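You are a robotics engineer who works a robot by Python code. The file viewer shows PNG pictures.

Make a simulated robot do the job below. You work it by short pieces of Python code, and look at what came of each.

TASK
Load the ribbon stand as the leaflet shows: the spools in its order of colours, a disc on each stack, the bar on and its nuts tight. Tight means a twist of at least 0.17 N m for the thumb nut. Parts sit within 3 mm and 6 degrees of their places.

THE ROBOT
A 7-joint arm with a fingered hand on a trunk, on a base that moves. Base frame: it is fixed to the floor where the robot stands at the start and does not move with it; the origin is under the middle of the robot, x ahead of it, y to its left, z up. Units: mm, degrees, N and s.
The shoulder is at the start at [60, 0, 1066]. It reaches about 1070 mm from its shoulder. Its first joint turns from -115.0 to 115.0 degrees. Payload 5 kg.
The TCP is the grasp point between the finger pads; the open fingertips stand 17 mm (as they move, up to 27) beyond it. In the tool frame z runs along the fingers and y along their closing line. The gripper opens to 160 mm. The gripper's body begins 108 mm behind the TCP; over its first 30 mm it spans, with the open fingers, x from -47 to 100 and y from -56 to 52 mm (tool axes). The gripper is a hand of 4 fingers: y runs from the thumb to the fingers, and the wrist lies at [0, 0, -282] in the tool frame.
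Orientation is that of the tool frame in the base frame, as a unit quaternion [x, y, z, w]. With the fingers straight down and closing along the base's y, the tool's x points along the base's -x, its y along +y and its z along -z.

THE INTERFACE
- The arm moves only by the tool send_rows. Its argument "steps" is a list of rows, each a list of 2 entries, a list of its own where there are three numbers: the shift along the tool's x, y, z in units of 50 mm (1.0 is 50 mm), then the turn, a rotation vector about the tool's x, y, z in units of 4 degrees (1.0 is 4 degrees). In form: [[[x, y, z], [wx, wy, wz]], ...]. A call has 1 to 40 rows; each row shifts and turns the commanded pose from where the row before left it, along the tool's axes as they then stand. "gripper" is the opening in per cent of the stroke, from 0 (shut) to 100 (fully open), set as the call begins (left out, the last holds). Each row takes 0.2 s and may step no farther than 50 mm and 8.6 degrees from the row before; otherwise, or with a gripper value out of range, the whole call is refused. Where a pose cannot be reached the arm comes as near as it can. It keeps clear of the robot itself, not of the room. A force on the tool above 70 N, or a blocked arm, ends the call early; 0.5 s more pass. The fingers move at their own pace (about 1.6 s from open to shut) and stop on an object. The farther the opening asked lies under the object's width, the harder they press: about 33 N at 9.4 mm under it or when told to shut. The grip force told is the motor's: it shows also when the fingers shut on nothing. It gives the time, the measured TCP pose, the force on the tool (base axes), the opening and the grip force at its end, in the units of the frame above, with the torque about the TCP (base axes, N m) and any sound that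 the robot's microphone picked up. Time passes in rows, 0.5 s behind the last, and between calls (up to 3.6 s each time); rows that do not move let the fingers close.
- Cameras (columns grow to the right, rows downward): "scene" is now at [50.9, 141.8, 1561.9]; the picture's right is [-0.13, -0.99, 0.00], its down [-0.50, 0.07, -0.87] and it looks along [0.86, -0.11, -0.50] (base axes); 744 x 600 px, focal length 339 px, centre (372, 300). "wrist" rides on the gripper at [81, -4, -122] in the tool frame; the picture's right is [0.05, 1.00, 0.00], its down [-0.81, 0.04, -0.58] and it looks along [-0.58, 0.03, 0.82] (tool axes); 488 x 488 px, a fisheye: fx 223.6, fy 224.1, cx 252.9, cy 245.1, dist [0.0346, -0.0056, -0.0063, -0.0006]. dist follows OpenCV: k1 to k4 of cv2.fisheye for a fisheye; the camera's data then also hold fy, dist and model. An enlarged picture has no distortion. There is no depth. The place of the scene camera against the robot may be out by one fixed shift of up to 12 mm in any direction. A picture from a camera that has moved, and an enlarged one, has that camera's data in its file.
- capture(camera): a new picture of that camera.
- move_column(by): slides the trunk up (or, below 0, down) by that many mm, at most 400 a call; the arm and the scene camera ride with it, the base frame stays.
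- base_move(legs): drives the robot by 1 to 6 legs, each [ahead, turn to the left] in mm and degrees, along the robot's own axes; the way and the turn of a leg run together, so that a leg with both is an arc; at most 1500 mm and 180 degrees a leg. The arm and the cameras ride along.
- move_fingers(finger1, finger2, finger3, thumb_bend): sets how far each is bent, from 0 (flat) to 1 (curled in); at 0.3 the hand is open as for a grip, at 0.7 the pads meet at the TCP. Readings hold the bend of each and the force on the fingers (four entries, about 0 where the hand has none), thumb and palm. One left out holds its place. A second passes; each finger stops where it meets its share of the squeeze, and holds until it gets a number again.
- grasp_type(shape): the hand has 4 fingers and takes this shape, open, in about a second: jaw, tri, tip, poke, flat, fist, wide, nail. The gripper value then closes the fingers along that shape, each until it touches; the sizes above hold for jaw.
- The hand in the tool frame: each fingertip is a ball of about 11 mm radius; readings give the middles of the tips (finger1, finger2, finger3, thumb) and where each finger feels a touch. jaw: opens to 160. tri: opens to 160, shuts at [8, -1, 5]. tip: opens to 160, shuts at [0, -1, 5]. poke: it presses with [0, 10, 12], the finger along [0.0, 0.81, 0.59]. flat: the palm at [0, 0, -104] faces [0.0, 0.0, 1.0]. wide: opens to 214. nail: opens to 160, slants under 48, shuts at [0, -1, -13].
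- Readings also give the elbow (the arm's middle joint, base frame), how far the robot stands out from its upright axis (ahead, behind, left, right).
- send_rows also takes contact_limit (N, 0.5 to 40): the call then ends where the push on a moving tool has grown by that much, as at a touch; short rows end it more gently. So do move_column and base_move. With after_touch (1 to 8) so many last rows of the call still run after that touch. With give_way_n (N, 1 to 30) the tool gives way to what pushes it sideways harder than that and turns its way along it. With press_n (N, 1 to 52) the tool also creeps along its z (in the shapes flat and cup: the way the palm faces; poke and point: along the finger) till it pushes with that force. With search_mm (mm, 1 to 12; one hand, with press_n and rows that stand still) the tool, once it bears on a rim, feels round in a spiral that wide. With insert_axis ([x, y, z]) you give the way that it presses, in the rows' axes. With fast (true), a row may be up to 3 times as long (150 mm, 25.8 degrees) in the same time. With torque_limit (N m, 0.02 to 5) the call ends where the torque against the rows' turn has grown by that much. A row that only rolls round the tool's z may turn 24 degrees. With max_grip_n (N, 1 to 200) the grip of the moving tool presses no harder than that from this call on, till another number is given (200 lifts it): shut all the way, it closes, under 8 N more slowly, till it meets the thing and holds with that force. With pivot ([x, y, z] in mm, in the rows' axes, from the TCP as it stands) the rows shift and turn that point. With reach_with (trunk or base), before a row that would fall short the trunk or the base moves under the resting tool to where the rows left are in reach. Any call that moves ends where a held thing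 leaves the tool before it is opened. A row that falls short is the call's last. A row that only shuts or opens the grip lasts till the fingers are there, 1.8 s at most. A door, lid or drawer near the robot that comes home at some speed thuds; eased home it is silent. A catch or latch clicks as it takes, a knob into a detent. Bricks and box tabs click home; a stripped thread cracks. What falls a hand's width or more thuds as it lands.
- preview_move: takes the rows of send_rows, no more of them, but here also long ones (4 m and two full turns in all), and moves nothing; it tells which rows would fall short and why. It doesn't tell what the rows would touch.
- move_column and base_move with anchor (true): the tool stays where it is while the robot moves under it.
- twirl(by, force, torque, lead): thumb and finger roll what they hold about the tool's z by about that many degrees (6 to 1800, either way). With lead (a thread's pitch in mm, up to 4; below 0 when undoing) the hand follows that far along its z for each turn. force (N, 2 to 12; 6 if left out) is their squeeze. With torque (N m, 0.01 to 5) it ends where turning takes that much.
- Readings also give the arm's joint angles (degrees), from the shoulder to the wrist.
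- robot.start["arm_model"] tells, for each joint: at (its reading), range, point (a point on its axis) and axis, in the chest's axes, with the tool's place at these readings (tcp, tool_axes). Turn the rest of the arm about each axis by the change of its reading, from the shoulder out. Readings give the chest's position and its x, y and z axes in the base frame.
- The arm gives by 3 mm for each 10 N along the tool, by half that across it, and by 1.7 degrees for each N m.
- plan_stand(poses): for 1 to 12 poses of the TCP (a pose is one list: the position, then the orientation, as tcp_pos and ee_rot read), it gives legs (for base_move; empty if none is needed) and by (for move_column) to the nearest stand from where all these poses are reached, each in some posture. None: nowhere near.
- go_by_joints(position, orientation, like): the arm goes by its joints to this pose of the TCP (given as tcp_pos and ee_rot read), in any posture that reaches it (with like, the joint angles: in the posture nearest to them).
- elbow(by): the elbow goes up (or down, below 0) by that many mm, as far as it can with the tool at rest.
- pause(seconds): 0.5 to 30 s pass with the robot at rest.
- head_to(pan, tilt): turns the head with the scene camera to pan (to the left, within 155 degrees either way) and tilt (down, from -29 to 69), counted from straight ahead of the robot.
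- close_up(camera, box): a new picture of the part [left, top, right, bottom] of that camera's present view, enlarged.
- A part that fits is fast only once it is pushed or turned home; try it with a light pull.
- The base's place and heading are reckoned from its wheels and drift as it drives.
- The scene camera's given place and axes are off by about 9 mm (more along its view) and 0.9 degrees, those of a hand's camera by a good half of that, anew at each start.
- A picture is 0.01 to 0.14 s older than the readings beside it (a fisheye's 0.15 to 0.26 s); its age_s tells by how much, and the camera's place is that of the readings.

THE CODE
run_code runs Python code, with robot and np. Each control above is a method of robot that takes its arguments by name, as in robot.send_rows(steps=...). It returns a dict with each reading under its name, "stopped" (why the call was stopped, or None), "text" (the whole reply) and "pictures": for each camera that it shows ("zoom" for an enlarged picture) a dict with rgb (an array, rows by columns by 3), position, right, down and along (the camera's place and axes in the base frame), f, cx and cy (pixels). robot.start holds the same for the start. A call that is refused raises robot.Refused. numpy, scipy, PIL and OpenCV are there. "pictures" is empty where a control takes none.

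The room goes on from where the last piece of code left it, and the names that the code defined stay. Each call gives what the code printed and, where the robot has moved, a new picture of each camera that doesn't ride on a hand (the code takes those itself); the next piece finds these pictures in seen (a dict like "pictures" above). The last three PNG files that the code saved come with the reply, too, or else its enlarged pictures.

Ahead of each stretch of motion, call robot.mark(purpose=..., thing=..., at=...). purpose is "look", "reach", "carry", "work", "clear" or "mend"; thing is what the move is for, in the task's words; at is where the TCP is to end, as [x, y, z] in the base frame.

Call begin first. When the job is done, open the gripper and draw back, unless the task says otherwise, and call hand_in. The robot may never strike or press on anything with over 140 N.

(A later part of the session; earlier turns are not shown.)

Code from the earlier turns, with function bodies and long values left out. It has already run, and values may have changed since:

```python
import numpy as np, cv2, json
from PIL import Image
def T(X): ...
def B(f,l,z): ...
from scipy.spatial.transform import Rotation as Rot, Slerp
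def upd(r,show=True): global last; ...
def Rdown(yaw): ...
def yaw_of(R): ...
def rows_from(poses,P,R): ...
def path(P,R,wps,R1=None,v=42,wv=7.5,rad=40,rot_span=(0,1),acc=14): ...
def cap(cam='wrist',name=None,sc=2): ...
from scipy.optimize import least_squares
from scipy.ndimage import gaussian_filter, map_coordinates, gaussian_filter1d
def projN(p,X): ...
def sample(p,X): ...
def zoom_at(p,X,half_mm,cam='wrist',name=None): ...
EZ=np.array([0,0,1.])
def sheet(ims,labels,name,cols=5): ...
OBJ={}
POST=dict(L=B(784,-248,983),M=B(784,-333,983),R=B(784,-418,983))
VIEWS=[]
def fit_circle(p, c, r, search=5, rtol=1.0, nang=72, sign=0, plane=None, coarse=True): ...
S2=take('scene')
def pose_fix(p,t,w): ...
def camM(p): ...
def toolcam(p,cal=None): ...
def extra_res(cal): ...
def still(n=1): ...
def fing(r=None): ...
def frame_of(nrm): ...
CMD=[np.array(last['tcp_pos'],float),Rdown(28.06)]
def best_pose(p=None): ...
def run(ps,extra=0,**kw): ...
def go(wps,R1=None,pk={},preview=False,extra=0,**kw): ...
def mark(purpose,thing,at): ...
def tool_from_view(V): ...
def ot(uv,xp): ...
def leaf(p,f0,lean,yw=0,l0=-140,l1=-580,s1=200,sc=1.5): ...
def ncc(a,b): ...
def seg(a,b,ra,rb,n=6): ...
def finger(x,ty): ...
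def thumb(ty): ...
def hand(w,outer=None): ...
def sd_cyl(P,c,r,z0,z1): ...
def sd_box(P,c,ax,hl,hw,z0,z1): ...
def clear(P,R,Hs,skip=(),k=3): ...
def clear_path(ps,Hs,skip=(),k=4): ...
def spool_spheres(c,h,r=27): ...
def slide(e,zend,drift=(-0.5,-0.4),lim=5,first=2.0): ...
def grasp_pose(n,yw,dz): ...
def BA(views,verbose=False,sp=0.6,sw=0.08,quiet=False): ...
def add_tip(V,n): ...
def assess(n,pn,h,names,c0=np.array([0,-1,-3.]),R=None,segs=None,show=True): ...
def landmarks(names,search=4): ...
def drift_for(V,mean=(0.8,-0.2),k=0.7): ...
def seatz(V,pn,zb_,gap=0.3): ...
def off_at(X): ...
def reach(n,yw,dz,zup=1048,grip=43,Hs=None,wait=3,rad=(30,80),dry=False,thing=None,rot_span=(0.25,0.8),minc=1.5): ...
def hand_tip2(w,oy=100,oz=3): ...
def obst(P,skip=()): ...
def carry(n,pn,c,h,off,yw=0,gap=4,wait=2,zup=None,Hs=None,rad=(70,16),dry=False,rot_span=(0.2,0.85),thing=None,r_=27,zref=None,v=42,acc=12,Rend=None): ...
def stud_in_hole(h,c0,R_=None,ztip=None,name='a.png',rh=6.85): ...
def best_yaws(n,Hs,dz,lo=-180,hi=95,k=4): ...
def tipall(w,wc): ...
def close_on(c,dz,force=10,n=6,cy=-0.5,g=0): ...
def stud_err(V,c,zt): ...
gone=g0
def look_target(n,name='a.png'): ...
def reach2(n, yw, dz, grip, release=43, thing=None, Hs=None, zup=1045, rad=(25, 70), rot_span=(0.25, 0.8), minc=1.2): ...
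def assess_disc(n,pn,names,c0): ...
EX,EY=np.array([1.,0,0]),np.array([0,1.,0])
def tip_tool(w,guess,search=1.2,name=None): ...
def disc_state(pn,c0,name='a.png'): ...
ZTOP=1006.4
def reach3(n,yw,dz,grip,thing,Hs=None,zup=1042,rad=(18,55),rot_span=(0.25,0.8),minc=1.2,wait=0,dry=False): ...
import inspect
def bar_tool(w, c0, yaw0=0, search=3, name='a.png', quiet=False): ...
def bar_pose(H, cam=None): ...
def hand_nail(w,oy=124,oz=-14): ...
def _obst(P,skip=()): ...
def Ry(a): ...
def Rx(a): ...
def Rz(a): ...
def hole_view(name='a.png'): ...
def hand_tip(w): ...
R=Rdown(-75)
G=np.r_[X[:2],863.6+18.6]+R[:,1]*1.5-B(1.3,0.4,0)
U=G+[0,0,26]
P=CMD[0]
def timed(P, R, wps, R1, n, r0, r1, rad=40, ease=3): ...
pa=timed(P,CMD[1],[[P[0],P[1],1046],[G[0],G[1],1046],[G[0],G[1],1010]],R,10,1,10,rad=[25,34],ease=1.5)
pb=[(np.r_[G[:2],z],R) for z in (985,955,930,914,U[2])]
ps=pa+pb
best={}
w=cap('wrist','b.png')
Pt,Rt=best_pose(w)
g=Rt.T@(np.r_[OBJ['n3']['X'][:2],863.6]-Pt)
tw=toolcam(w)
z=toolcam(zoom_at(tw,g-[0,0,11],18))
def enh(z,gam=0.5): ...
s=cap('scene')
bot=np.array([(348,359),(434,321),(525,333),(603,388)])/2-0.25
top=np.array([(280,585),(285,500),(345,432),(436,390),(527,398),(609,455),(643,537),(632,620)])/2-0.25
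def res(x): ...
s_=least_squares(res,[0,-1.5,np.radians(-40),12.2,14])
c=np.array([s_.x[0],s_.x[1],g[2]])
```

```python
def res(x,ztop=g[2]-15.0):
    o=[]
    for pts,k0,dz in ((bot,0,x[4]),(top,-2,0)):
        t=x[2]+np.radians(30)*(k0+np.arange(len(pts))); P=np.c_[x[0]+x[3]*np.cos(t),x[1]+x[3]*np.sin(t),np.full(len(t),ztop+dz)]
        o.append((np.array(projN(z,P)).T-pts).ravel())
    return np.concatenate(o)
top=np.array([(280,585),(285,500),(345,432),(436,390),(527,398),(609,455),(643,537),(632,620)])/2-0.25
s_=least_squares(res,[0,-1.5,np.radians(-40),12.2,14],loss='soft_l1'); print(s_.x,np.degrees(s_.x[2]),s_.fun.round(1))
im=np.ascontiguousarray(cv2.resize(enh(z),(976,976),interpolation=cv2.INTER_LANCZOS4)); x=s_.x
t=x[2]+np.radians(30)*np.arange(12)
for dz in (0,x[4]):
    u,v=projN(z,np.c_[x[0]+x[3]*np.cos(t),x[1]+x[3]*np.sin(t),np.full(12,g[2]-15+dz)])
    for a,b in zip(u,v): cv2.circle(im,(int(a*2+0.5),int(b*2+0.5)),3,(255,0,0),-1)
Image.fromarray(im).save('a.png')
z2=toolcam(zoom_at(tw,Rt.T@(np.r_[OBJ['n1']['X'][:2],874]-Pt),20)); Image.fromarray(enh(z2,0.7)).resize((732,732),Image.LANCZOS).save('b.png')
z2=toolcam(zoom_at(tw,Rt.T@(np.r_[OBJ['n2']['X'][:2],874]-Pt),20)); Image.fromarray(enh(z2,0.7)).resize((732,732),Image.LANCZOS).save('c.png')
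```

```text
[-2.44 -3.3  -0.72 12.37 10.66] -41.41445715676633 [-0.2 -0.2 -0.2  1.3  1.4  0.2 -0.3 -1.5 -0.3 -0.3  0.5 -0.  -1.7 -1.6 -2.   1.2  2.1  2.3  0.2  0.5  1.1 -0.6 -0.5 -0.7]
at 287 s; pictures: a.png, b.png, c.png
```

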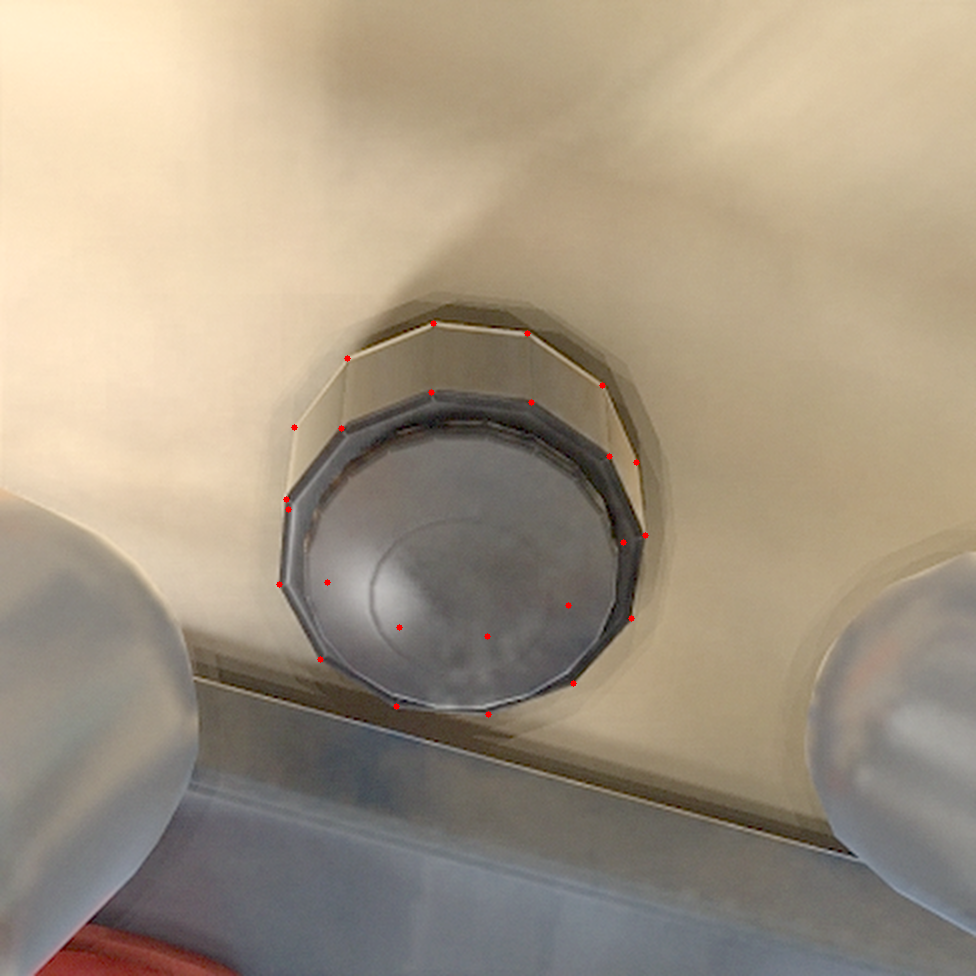

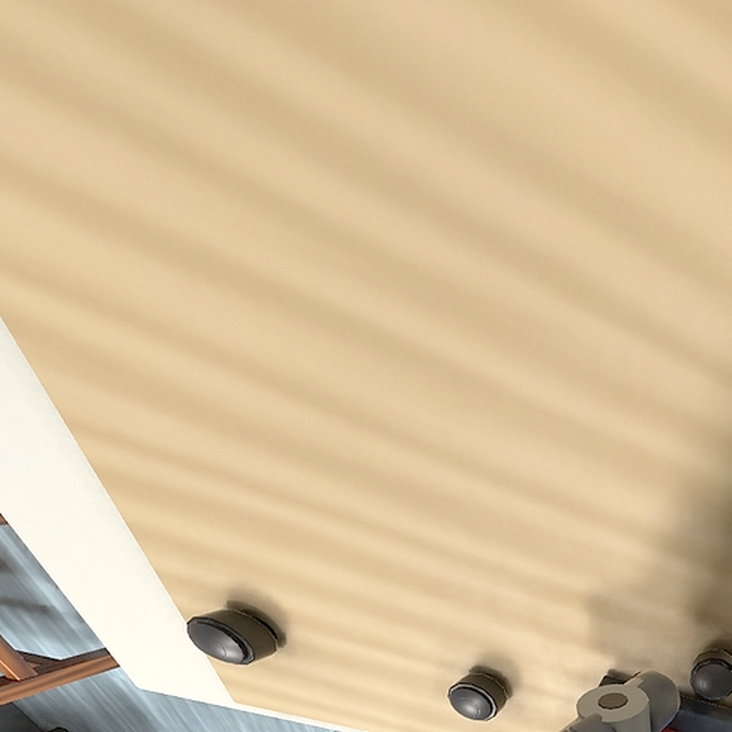

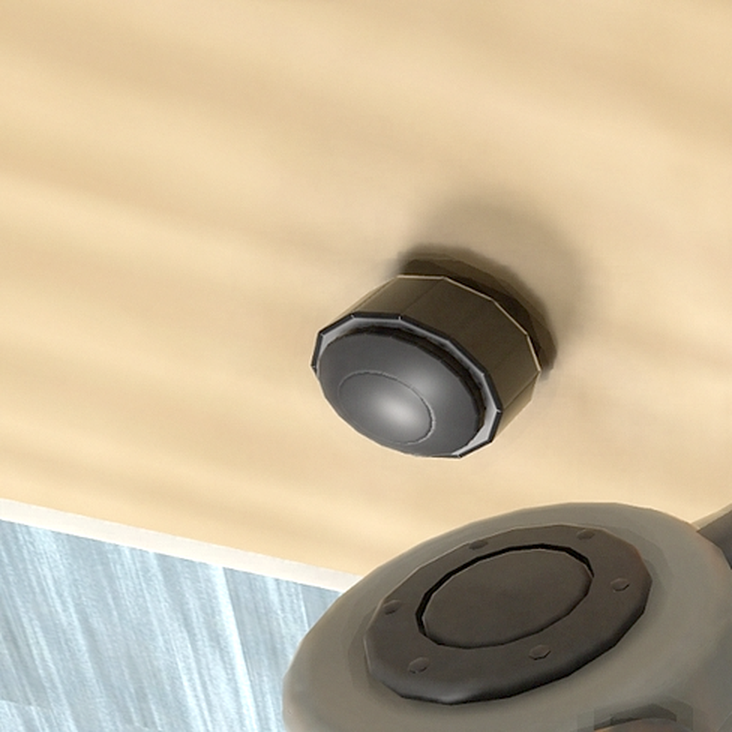

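```python
OBJ['n3']['X']=Pt+Rt@np.array([-2.6,-3.1,28.9]); print(T(OBJ['n3']['X']))
for V in VIEWS: V.get('m',{}).pop('n3',None)
P0=CMD[0].copy(); R=CMD[1].copy(); d=R@np.array([-2.2,-1.5,0])
r=run([(P0+d*f-[0,0,z],R) for f,z in ((0.5,5),(1,10),(1,15),(1,19.5),(1,22),(1,23))],contact_limit=3.5,extra=1); fing()
def nut_fit(w,c0,name='a.png',free_tilt=False,R12=12.42,hb=10.7,search=2.0):
    # c0: guess of the centre of the body's top rim in the tool frame
    tw=toolcam(w); z=toolcam(zoom_at(tw,np.array(c0)+[0,0,3],17))
    img=gaussian_filter(np.log(z['rgb'].astype('f4')+6),(0.9,0.9,0))
    def model(x):
        e1,e2,nn=frame_of(np.array([x[4],x[5],-1.])); e1,e2=-e1,e2
        if e1[0]<0: e1=-e1
        if e2[1]<0: e2=-e2
        t=x[3]+np.radians(30)*np.arange(13); V_=R12*(np.cos(t)[:,None]*e1+np.sin(t)[:,None]*e2)
        f=np.linspace(0.12,0.88,6)[None,:,None]; Q=(V_[:-1,None]*(1-f)+V_[1:,None]*f).reshape(-1,3)
        tm=t[:-1]+np.radians(15); N=np.repeat(np.cos(tm)[:,None]*e1+np.sin(tm)[:,None]*e2,6,0)
        return np.r_[x[:3]+Q,x[:3]+Q-nn*hb],np.r_[N,N]
    def grad(P,N):
        a=np.array(projN(z,P+0.12*N)); b=np.array(projN(z,P-0.12*N))
        return np.linalg.norm(np.stack([map_coordinates(img[...,k],a[::-1],order=1,mode='nearest')-map_coordinates(img[...,k],b[::-1],order=1,mode='nearest') for k in range(3)],-1),axis=-1)
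    def vis(N): return np.r_[N[:72,0]>-0.75,N[72:,0]>0.25]
    best=(-1,None)
    for ph in np.radians(np.arange(0,30,3.)):
        P,N=model(np.r_[c0,ph,0,0]); k=vis(N); P,N=P[k],N[k]
        o=np.arange(-search,search+.01,0.2); D=np.array([[a,b,0] for a in o for b in o])
        s=np.sqrt(grad((P[None]+D[:,None]).reshape(-1,3),np.tile(N,(len(D),1)))).reshape(len(D),-1).mean(1)
        if s.max()>best[0]: best=(s.max(),np.r_[c0+D[s.argmax()],ph,0,0])
    x=best[1]
    for wd in (0.6,0.4,0.3):
        P,N=model(x); k=vis(N); dr=np.arange(-wd,wd+.001,0.03)
        G_=np.array([grad(P+d_*N,N) for d_ in dr]); j=G_.argmax(0); mx=G_.max(0); ok=k&(j>0)&(j<len(dr)-1)&(mx>0.3*np.median(mx[k]))
        uv=np.array(projN(z,P+dr[j][:,None]*N)).T; a=np.array(projN(z,P+N)).T-np.array(projN(z,P)).T
        tg=np.array(projN(z,P+np.cross(N,EZ))).T-np.array(projN(z,P)).T; n2=np.c_[-tg[:,1],tg[:,0]]; n2/=np.linalg.norm(n2,axis=1)[:,None]
        def res(y): return np.r_[((np.array(projN(z,model(y)[0])).T-uv)*n2).sum(1)[ok],y[4:]*(8 if free_tilt else 3000),(y[2]-c0[2])*0.6]
        so=least_squares(res,x,loss='cauchy',f_scale=0.6); x=so.x
    im=np.ascontiguousarray(cv2.resize(enh(z),(976,976),interpolation=cv2.INTER_LANCZOS4)); P,N=model(x); u,v=projN(z,P[vis(N)])
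    for a,b in zip(u,v): cv2.circle(im,(int(a*2+1),int(b*2+1)),2,(255,0,0),-1)
    Image.fromarray(im).resize((732,732),Image.LANCZOS).save(name)
    print('nut rim',x[:3],'phase %.0f'%(np.degrees(x[3])%30),'tilt',np.degrees(x[4:]),'inl',(np.abs(so.fun)<1).sum(),'of',k.sum()); return x
w=cap('wrist','b.png'); x=nut_fit(w,np.array([-0.4,-1.6,6.0]))
```

```text
[ 852.53 -262.    878.33]
t 288.9 stop None | T [ 852.85 -262.67  885.8 ] yaw -75.01 zax [0.17 0.32] F [ 0.38 -0.5  -0.4 ] Tq [-0.02  0.   -0.02] w 36.6 gf 0.1
   n 7 off [0.94 1.07 0.6 ] [ 0.32 -0.17 -0.01] []
  ff [0.1, 0.0, 0.1, 0.0, 0.1, 0.1] tips [[30.6, 122.1, -13.2], [0.1, 27.8, 5.6], [-29.8, 122.2, -12.7], [0.2, -31.0, 4.2]] touch None bend [0.03, 0.61, 0.03, 0.61] 
nut rim [-0.04 -1.74  7.59] phase 19 tilt [ 0. -0.] inl 63 of 84
at 289 s; pictures: scene, b.png, a.png
```

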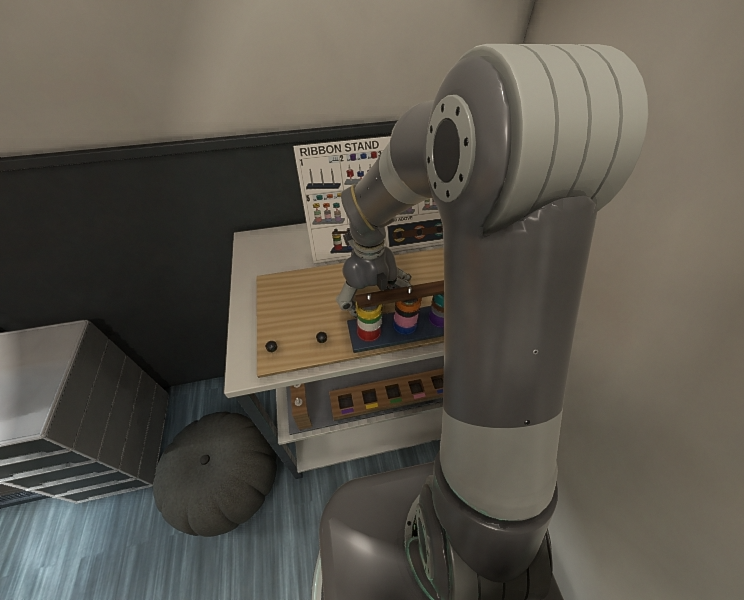

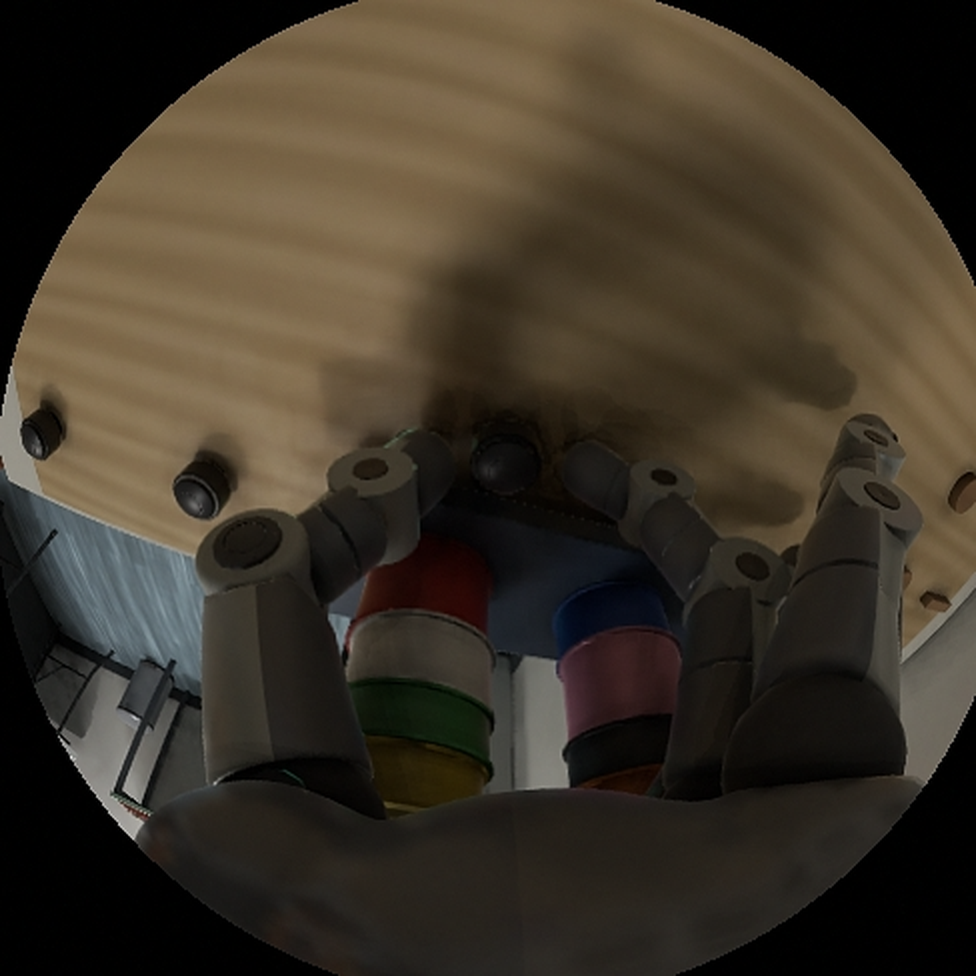

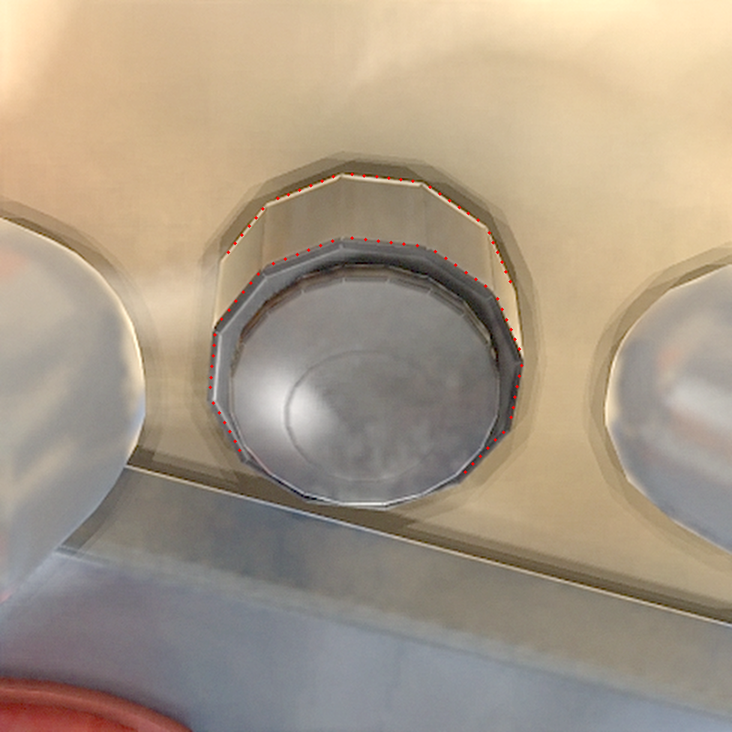

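```python
P0=CMD[0].copy(); R=CMD[1].copy()
r=run([(P0-[0,0,z],R) for z in (2.5,3.6,4.2)]); fing()
```

```text
t 289.7 stop None | T [ 852.42 -263.83  881.2 ] yaw -75.01 zax [0.17 0.32] F [-0.08  0.42 -0.4 ] Tq [0.01 0.04 0.01] w 36.6 gf 0.2
   n 3 off [ 0.51 -0.09  0.2 ] [ 0.32 -0.17 -0.01] []
  ff [0.0, 0.1, 0.2, 0.1, 0.0, 0.0] tips [[30.6, 122.1, -13.2], [0.1, 27.8, 5.6], [-29.8, 122.2, -12.7], [0.2, -31.0, 4.2]] touch None bend [0.03, 0.61, 0.03, 0.61]
at 290 s; pictures: scene
```

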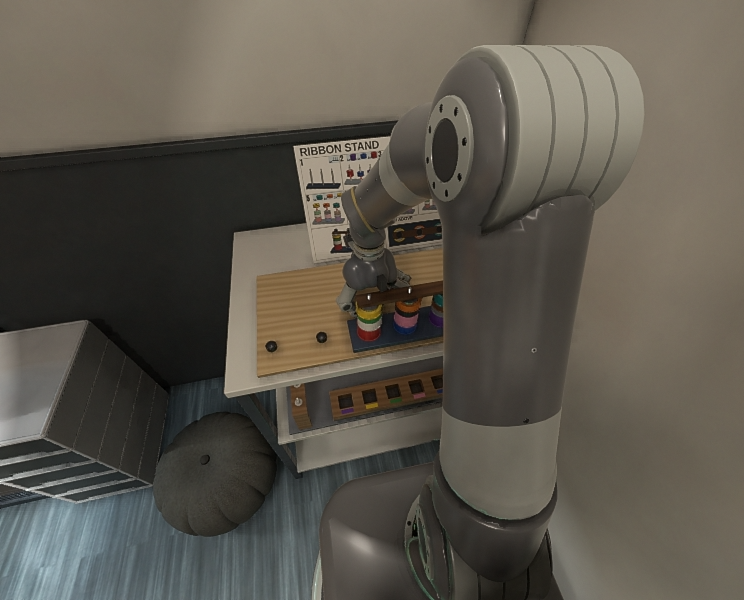

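```python
P=CMD[0]-[0,0,0.7]
r=run([(P,R)],extra=6,gripper=0,max_grip_n=8); fing()
w=cap('wrist','b.png'); x=nut_fit(w,np.array([0,-1.8,3.5]))
```

```text
t 291.8 stop None | T [ 852.4  -263.69  880.7 ] yaw -75.01 zax [0.17 0.32] F [ 0.83 -0.56 -0.2 ] Tq [0.02 0.05 0.  ] w 23.3 gf 7.7
   n 7 off [0.48 0.05 0.4 ] [ 0.32 -0.17 -0.01] []
  ff [0.0, 5.8, 0.1, 0.1, 5.8, 0.1] tips [[29.8, 107.7, -2.2], [0.2, 20.2, 6.2], [-29.4, 107.4, -1.3], [-0.8, -24.2, 2.6]] touch [None, [-0.2, 11.0, 5.2], None, [1.9, -13.8, 3.7]] bend [0.15, 0.66, 0.15, 0.64] 
nut rim [-0.33 -1.84  2.79] phase 20 tilt [ 0. -0.] inl 59 of 84
at 292 s; pictures: scene, b.png, a.png
```

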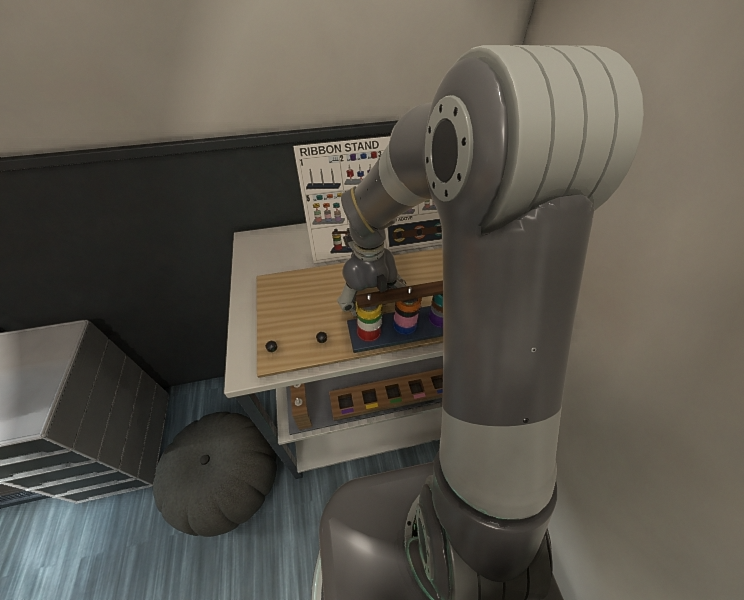

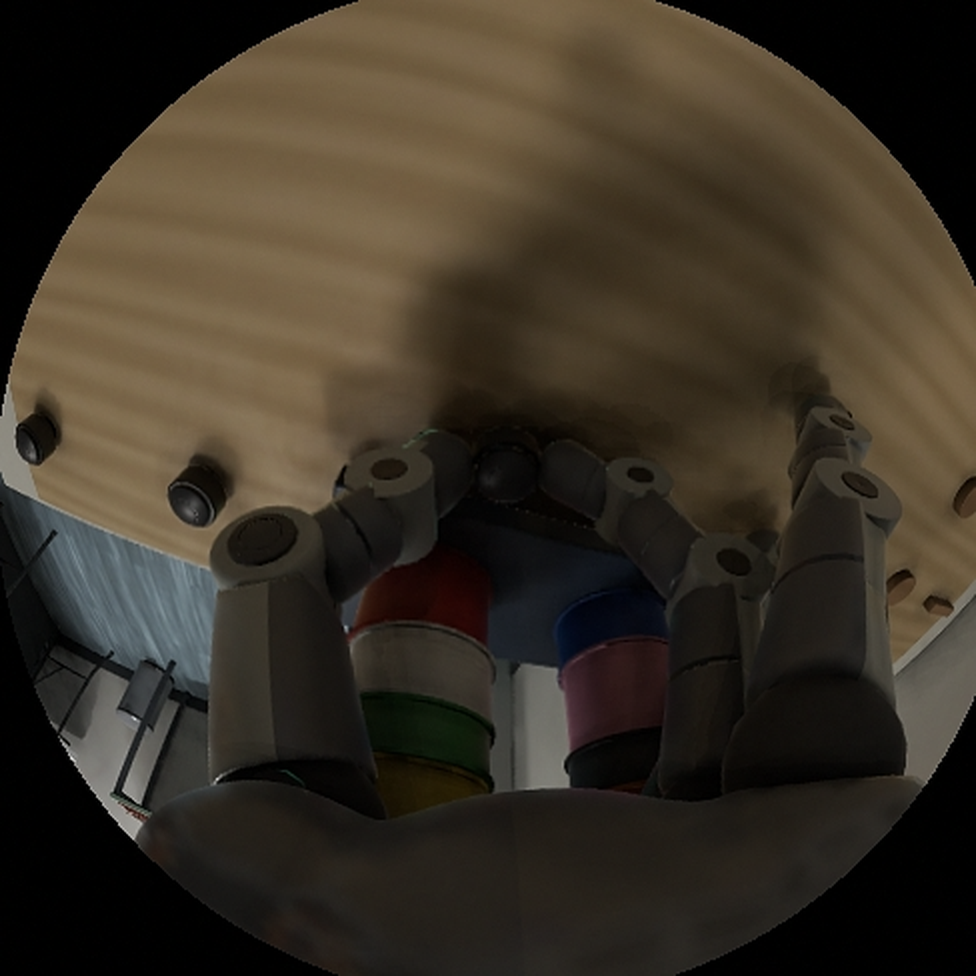

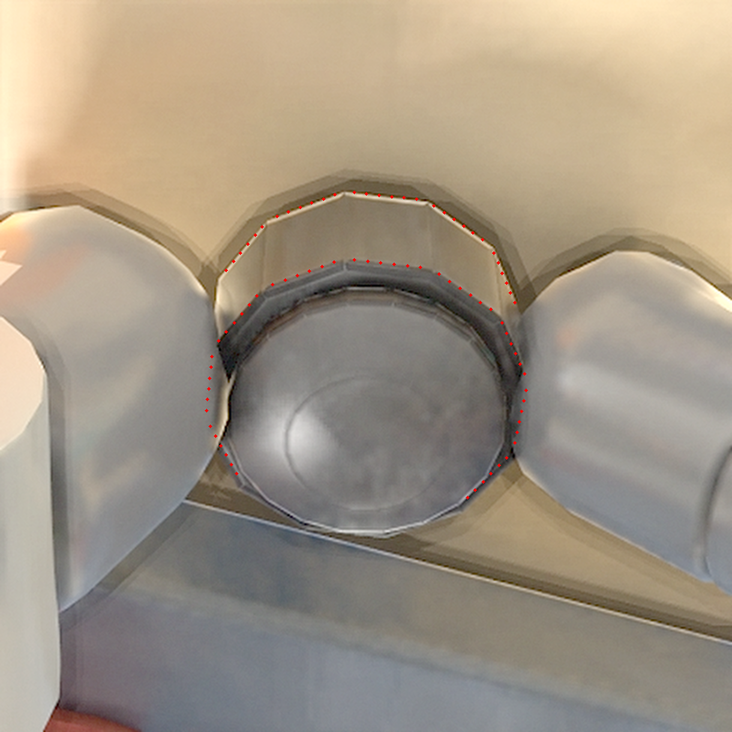

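```python
gone.add('n3'); cn=x[:3].copy(); ZN=14.8
def nutS(cn): return np.array([[cn[0],cn[1],cn[2]+4,12.5]])
R1=Rdown(0); E=POST['R']-R1@np.array([cn[0],cn[1],0])-B(1.0,-0.3,0); E[2]=ZTOP+3+cn[2]+ZN+0.5
P=CMD[0].copy(); R=CMD[1].copy(); Q=P+B(3,0,0)
pa=[(np.r_[(P+(Q-P)*f)[:2],z],R) for f,z in ((0.3,886),(0.7,897),(1,918),(1,946),(1,976),(1,1004))]
pb=timed(pa[-1][0],R,[np.r_[Q[:2],1052],np.r_[(E+B(30,8,0))[:2],1052],np.r_[E[:2],1050],E+[0,0,2]],R1,11,0.8,9.9,rad=[35,40,14],ease=1.2)
ps=pa+pb+[(E,R1)]
print([tuple(int(x) for x in T(p))+(int(yaw_of(r_)),) for p,r_ in ps])
cl=clear_path(ps[:-3],np.r_[tipall(23,23),nutS(cn)],('board',),6); print(cl); print(robot.preview_move(steps=rows_from(ps,*CMD))['text'][:30])
```

```text
[(852, -263, 886, -75), (854, -263, 897, -75), (854, -263, 918, -75), (854, -263, 946, -75), (854, -263, 976, -75), (854, -263, 1004, -75), (854, -263, 1016, -73), (853, -268, 1038, -65), (849, -286, 1050, -56), (843, -308, 1052, -48), (838, -330, 1052, -40), (832, -352, 1052, -32), (827, -374, 1051, -23), (820, -395, 1051, -15), (807, -413, 1051, -7), (789, -419, 1042, 0), (788, -419, 1029, 0), (788, -419, 1027, 0)]
[(2.5, 'baron'), (4.5, 'base'), (5.6, 'stackL'), (8.3, 'stackM'), (15.7, 'postL'), (28.8, 'postR')]
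every row is in reach
fingerti
at 292 s; pictures: scene
```

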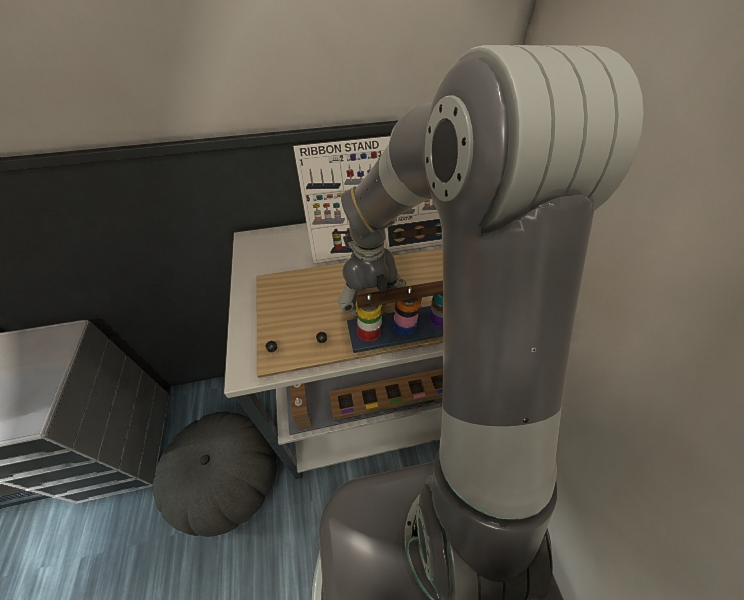

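```python
mark('carry','thumb nut onto the right post',E-[0,0,4])
r=run(ps,extra=2); fing()
w=cap('wrist','b.png'); x=nut_fit(w,cn,free_tilt=True)
Pt,Rt=best_pose(w)
for n in 'LMR': print(n,Rt.T@(np.r_[POST[n][:2],ZTOP]-Pt))
g=Rt.T@(np.r_[POST['M'][:2],ZTOP]-Pt); cM,qM,im=tip_tool(w,g,2.5); print(cM,qM); sheet([im],['M'],'c.png')
```

```text
t 295.9 stop None | T [ 790.32 -420.19 1029.  ] yaw -0.09 zax [-0.26  0.25] F [-0.33 -0.13  0.5 ] Tq [ 0.    0.02 -0.01] w 23.3 gf 8.6
   n 20 off [ 2.03 -0.89  1.51] [ 0.25  0.26 -0.09] []
  ff [0.1, 5.7, 0.0, 0.1, 5.7, 0.0] tips [[29.9, 106.1, 0.0], [0.2, 20.2, 6.2], [-30.5, 106.5, -0.1], [-0.8, -24.2, 2.6]] touch [None, [0.3, 10.6, 6.2], None, [1.3, -13.7, 4.0]] bend [0.16, 0.66, 0.16, 0.64] 
nut rim [-0.34 -1.76  2.9 ] phase 20 tilt [ 0.12 -0.11] inl 46 of 84
L [169.59  -1.76  22.51]
M [84.65 -1.82 22.24]
R [-0.2  -1.92 21.96]
[85.62 -0.87 22.24] 1.0
at 296 s; pictures: scene, b.png, a.png, c.png
```

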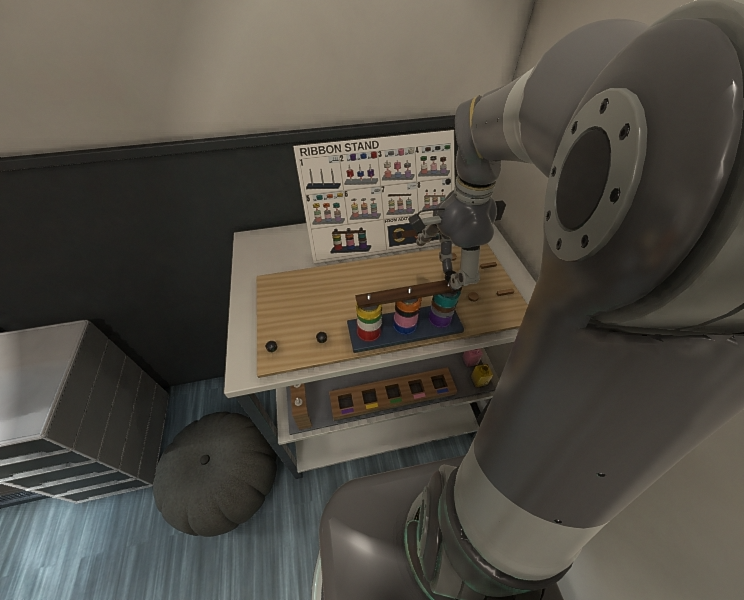

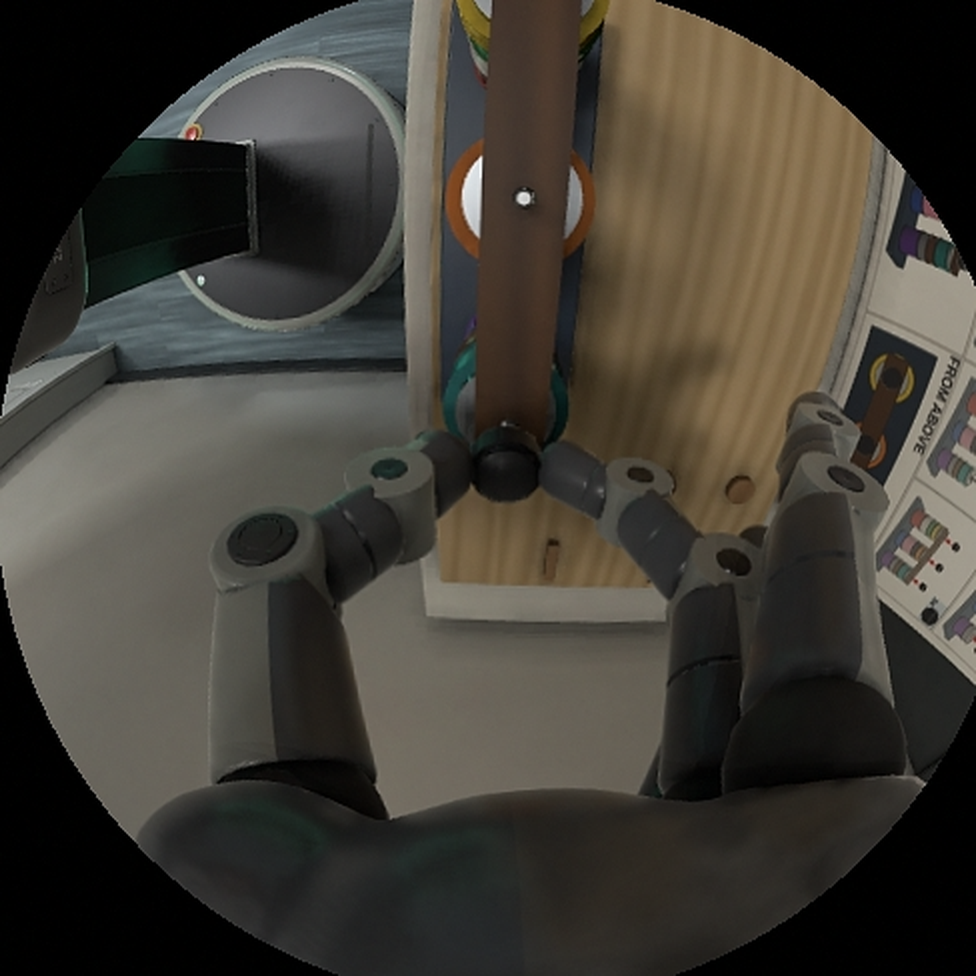

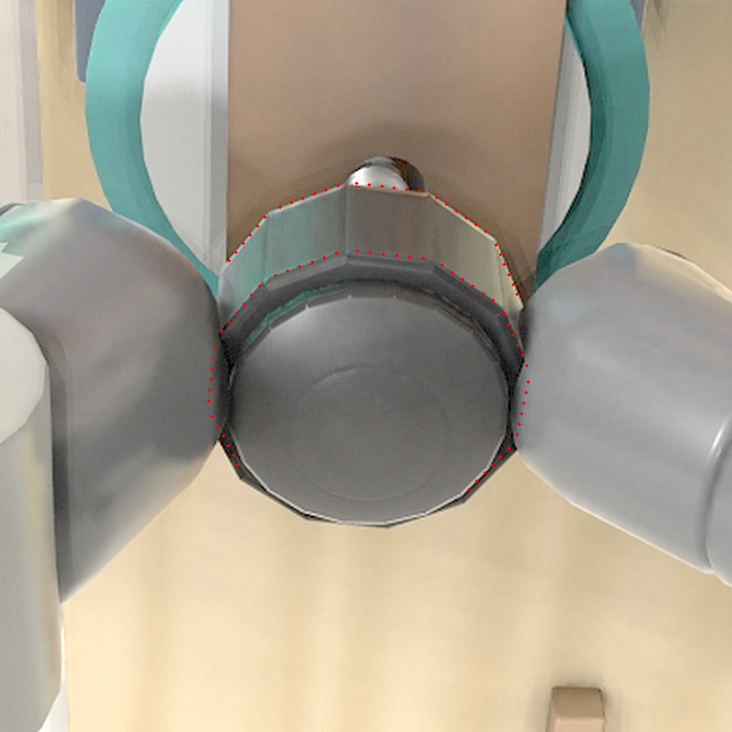

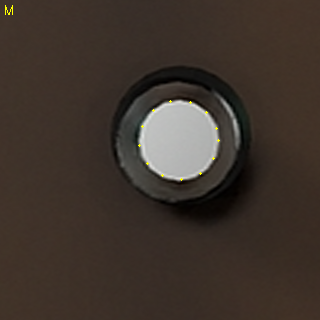

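```python
cn=np.array([-0.5,-1.76,3.1])
R=CMD[1].copy(); P=CMD[0]+R@np.array([1.25,0.6,0])
r=run([(P-[0,0,1.0],R),(P-[0,0,2.5],R)],extra=1)
def stud_vs(w,nb,own,search=2.5):
    Pt,Rt=best_pose(w); g=Rt.T@(np.r_[POST[nb][:2],ZTOP]-Pt); c,q,im=tip_tool(w,g,search)
    o=c+CMD[1].T@np.r_[(POST[own]-POST[nb])[:2],0]; print('stud in tool',o,q,'minus nut',(o-cn)[:2]); return o
w=cap('wrist'); o=stud_vs(w,'M','R'); x=nut_fit(w,cn,free_tilt=True)
```

```text
t 296.9 stop None | T [ 789.9  -418.69 1026.4 ] yaw -0.19 zax [0.3  0.16] F [ 0.24 -0.53 -0.6 ] Tq [ 0.    0.   -0.01] w 23.3 gf 7.9
   n 3 off [ 1.01 -0.64  1.41] [ 0.16 -0.3  -0.19] []
stud in tool [-1.22 -2.41 19.74] 1.0 minus nut [-0.72 -0.65]
nut rim [-0.45 -1.73  3.09] phase 20 tilt [ 0.11 -0.24] inl 51 of 84
at 297 s; pictures: scene, a.png
```

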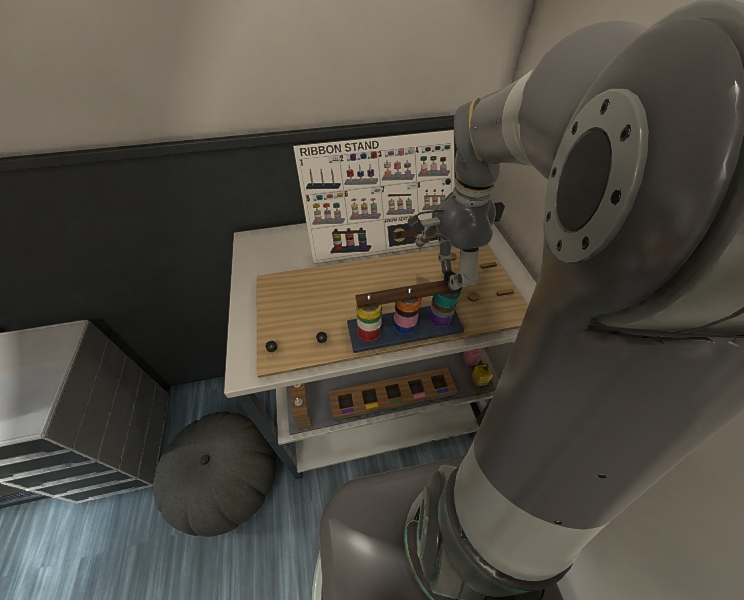

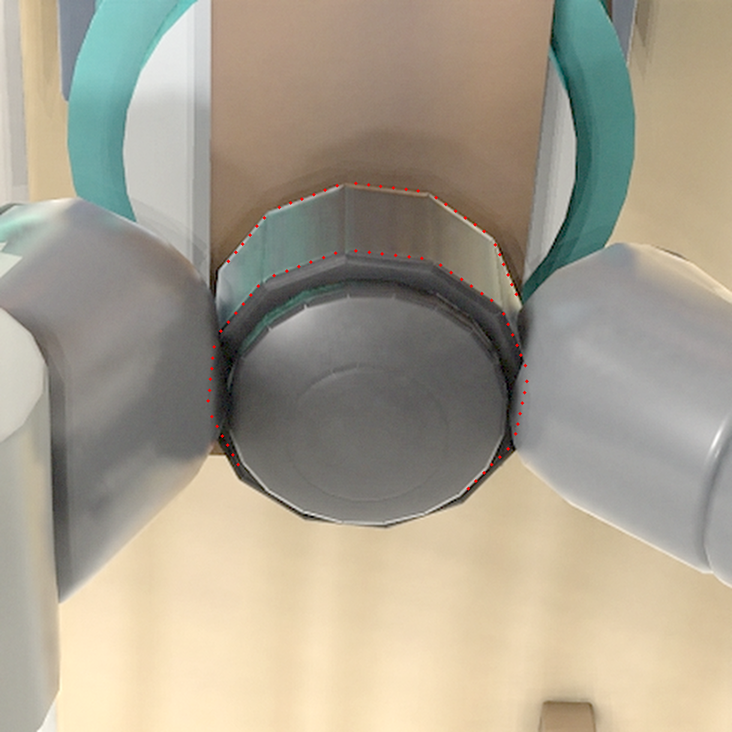

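```python
P=CMD[0]+R@np.array([-0.6,-0.55,0]); z0=P[2]
rows=rows_from([(P-[0,0,z],R) for z in (0.3,1.2,2.1,3,3.8,4.6,5.4,6.2,7,7.8)],*CMD)
r=upd(robot.send_rows(steps=rows,contact_limit=2.0)); fing(); print(r['text'][:300])
w=cap('wrist','b.png'); o=stud_vs(w,'M','R'); x=nut_fit(w,cn,free_tilt=True)
s=cap('scene'); zs=zoom_at(pose_fix(s,S2['d'][:3],S2['d'][3:]),np.r_[POST['R'][:2],1008],30,'scene','c.png')
```

```text
t 299.7 stop stopped in row 10: the force on the tool changed by as much as was asked; the commanded pose now lies on the row's line, as far along as the tool got | T [ 788.8  -419.76 1017.2 ] yaw -0.09 zax [0.46 0.11] F [ 0.57 -0.76  0.2 ] Tq [-0.03 -0.01 -0.03] w 22.8 gf 7.7
  ff [0.0, 6.0, 0.0, 0.1, 5.7, 0.0] tips [[29.9, 106.1, 0.0], [0.1, 20.6, 5.6], [-30.5, 106.5, -0.1], [-0.8, -24.2, 2.6]] touch [None, [0.5, 11.0, 5.9], None, [0.8, -12.5, 4.2]] bend [0.16, 0.66, 0.16, 0.64] 
clock: 299.7
tcp_pos: [888.0, 99.3, 1017.2]
ee_rot: [0.467, 0.884, 0.004, 0.001]
wrist_force: [0.9, -0.3, 0.2]
wrist_torque: [-0.02, -0.02, -0.03]
gripper_width: 22.8
gripper_force: 7.7
shape: tip
bend: [0.16, 0.66, 0.16, 0.64]
finger forces: [0.0, 6.0, 0.0, 0.1, 5.7, 0.0]
fingertips: [[29.9, 106.1,
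stud in tool [ 0.15 -1.74  9.86] 1.0 minus nut [0.65 0.02]
nut rim [-0.38 -1.48  2.75] phase 20 tilt [0.26 0.14] inl 50 of 84
at 300 s; pictures: scene, b.png, a.png, c.png
```

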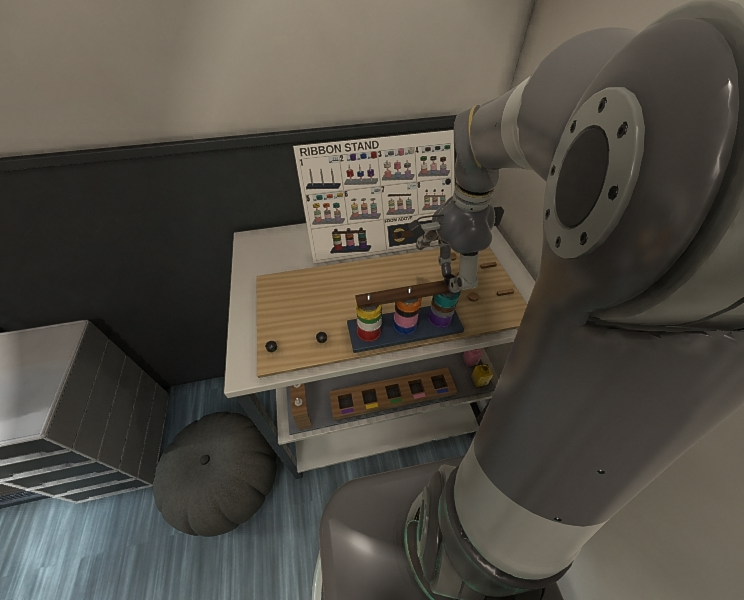

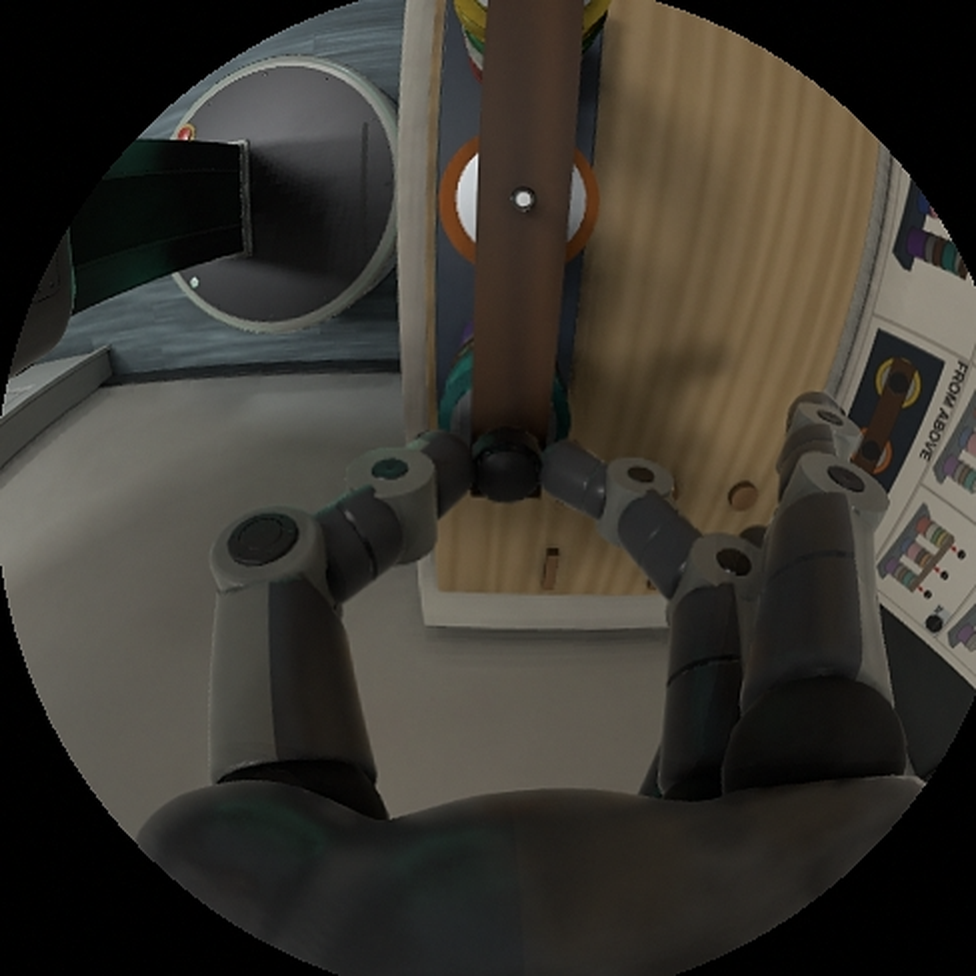

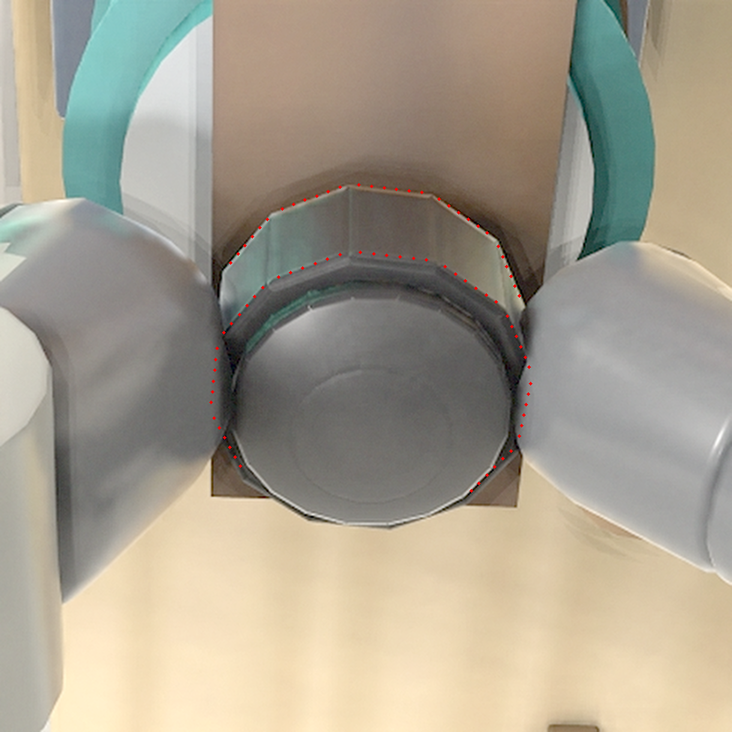

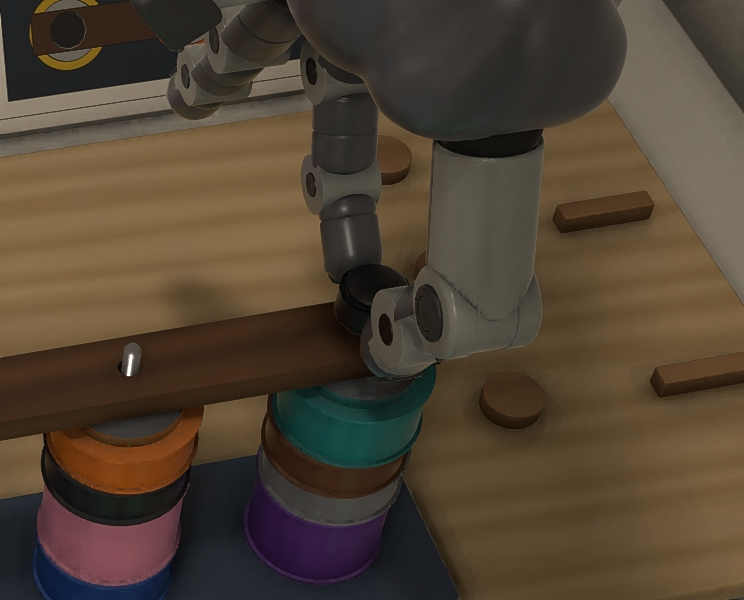

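```python
CMD[0]=np.r_[P[:2],z0-7.6]
r=upd(robot.send_rows(steps=still(4),press_n=2.5)); fing(); print(r['text'][:160])
w=cap('wrist','b.png'); o=stud_vs(w,'M','R'); x=nut_fit(w,cn,free_tilt=True)
def bar_z(w,x0=40,guess=22.0,y0=-1.7):
    # depth of the bar's top from its width
    tw=toolcam(w); out=[]
    z=toolcam(zoom_at(tw,[x0,y0,guess],22)); ys=np.arange(-18,18,0.02)
    P_=np.array([[[x_,y0+y_,guess] for y_ in ys] for x_ in np.arange(x0-8,x0+8.1,1.0)]); prof=np.log(sample(z,P_).mean(0)+8)
    g_=np.linalg.norm(np.gradient(gaussian_filter(prof,(4,0)),axis=0),axis=1)
    a=ys[(ys<-11.5)&(ys>-16.5)][g_[(ys<-11.5)&(ys>-16.5)].argmax()]; b=ys[(ys>11.5)&(ys<16.5)][g_[(ys>11.5)&(ys<16.5)].argmax()]
    cz=z['position'][2]; zz=cz+(guess-cz)*28/(b-a); print('bar edges',round(y0+a,2),round(y0+b,2),'top at tool z %.1f'%zz); return zz
zb=bar_z(w,45)
```

```text
t 300.6 stop None | T [ 788.83 -419.54 1016.8 ] yaw -0.19 zax [0.36 0.06] F [-0.29 -3.08  2.6 ] Tq [-0.   -0.02  0.01] w 22.8 gf 8.3
  ff [0.1, 6.1, 0.0, 0.1, 6.5, 0.0] tips [[29.9, 106.1, 0.0], [0.1, 20.6, 5.6], [-30.5, 106.5, -0.1], [-0.8, -24.2, 2.6]] touch [None, [-0.2, 11.0, 5.4], None, [0.3, -12.9, 4.0]] bend [0.16, 0.66, 0.16, 0.64] 
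clock: 300.6
tcp_pos: [887.9, 99.5, 1016.8]
ee_rot: [0.468, 0.884, 0.003, 0.001]
wrist_force: [1.5, -2.7, 2.6]
mean force: [1.58, -1.89, 1.05]
wrist_torque: [0.
stud in tool [-0.07 -1.83  9.38] 1.0 minus nut [ 0.43 -0.07]
nut rim [-1.88 -1.25  4.62] phase 20 tilt [ 0.38 -0.87] inl 45 of 84
bar edges -15.0 13.22 top at tool z 20.9
at 301 s; pictures: scene, b.png, a.png
```

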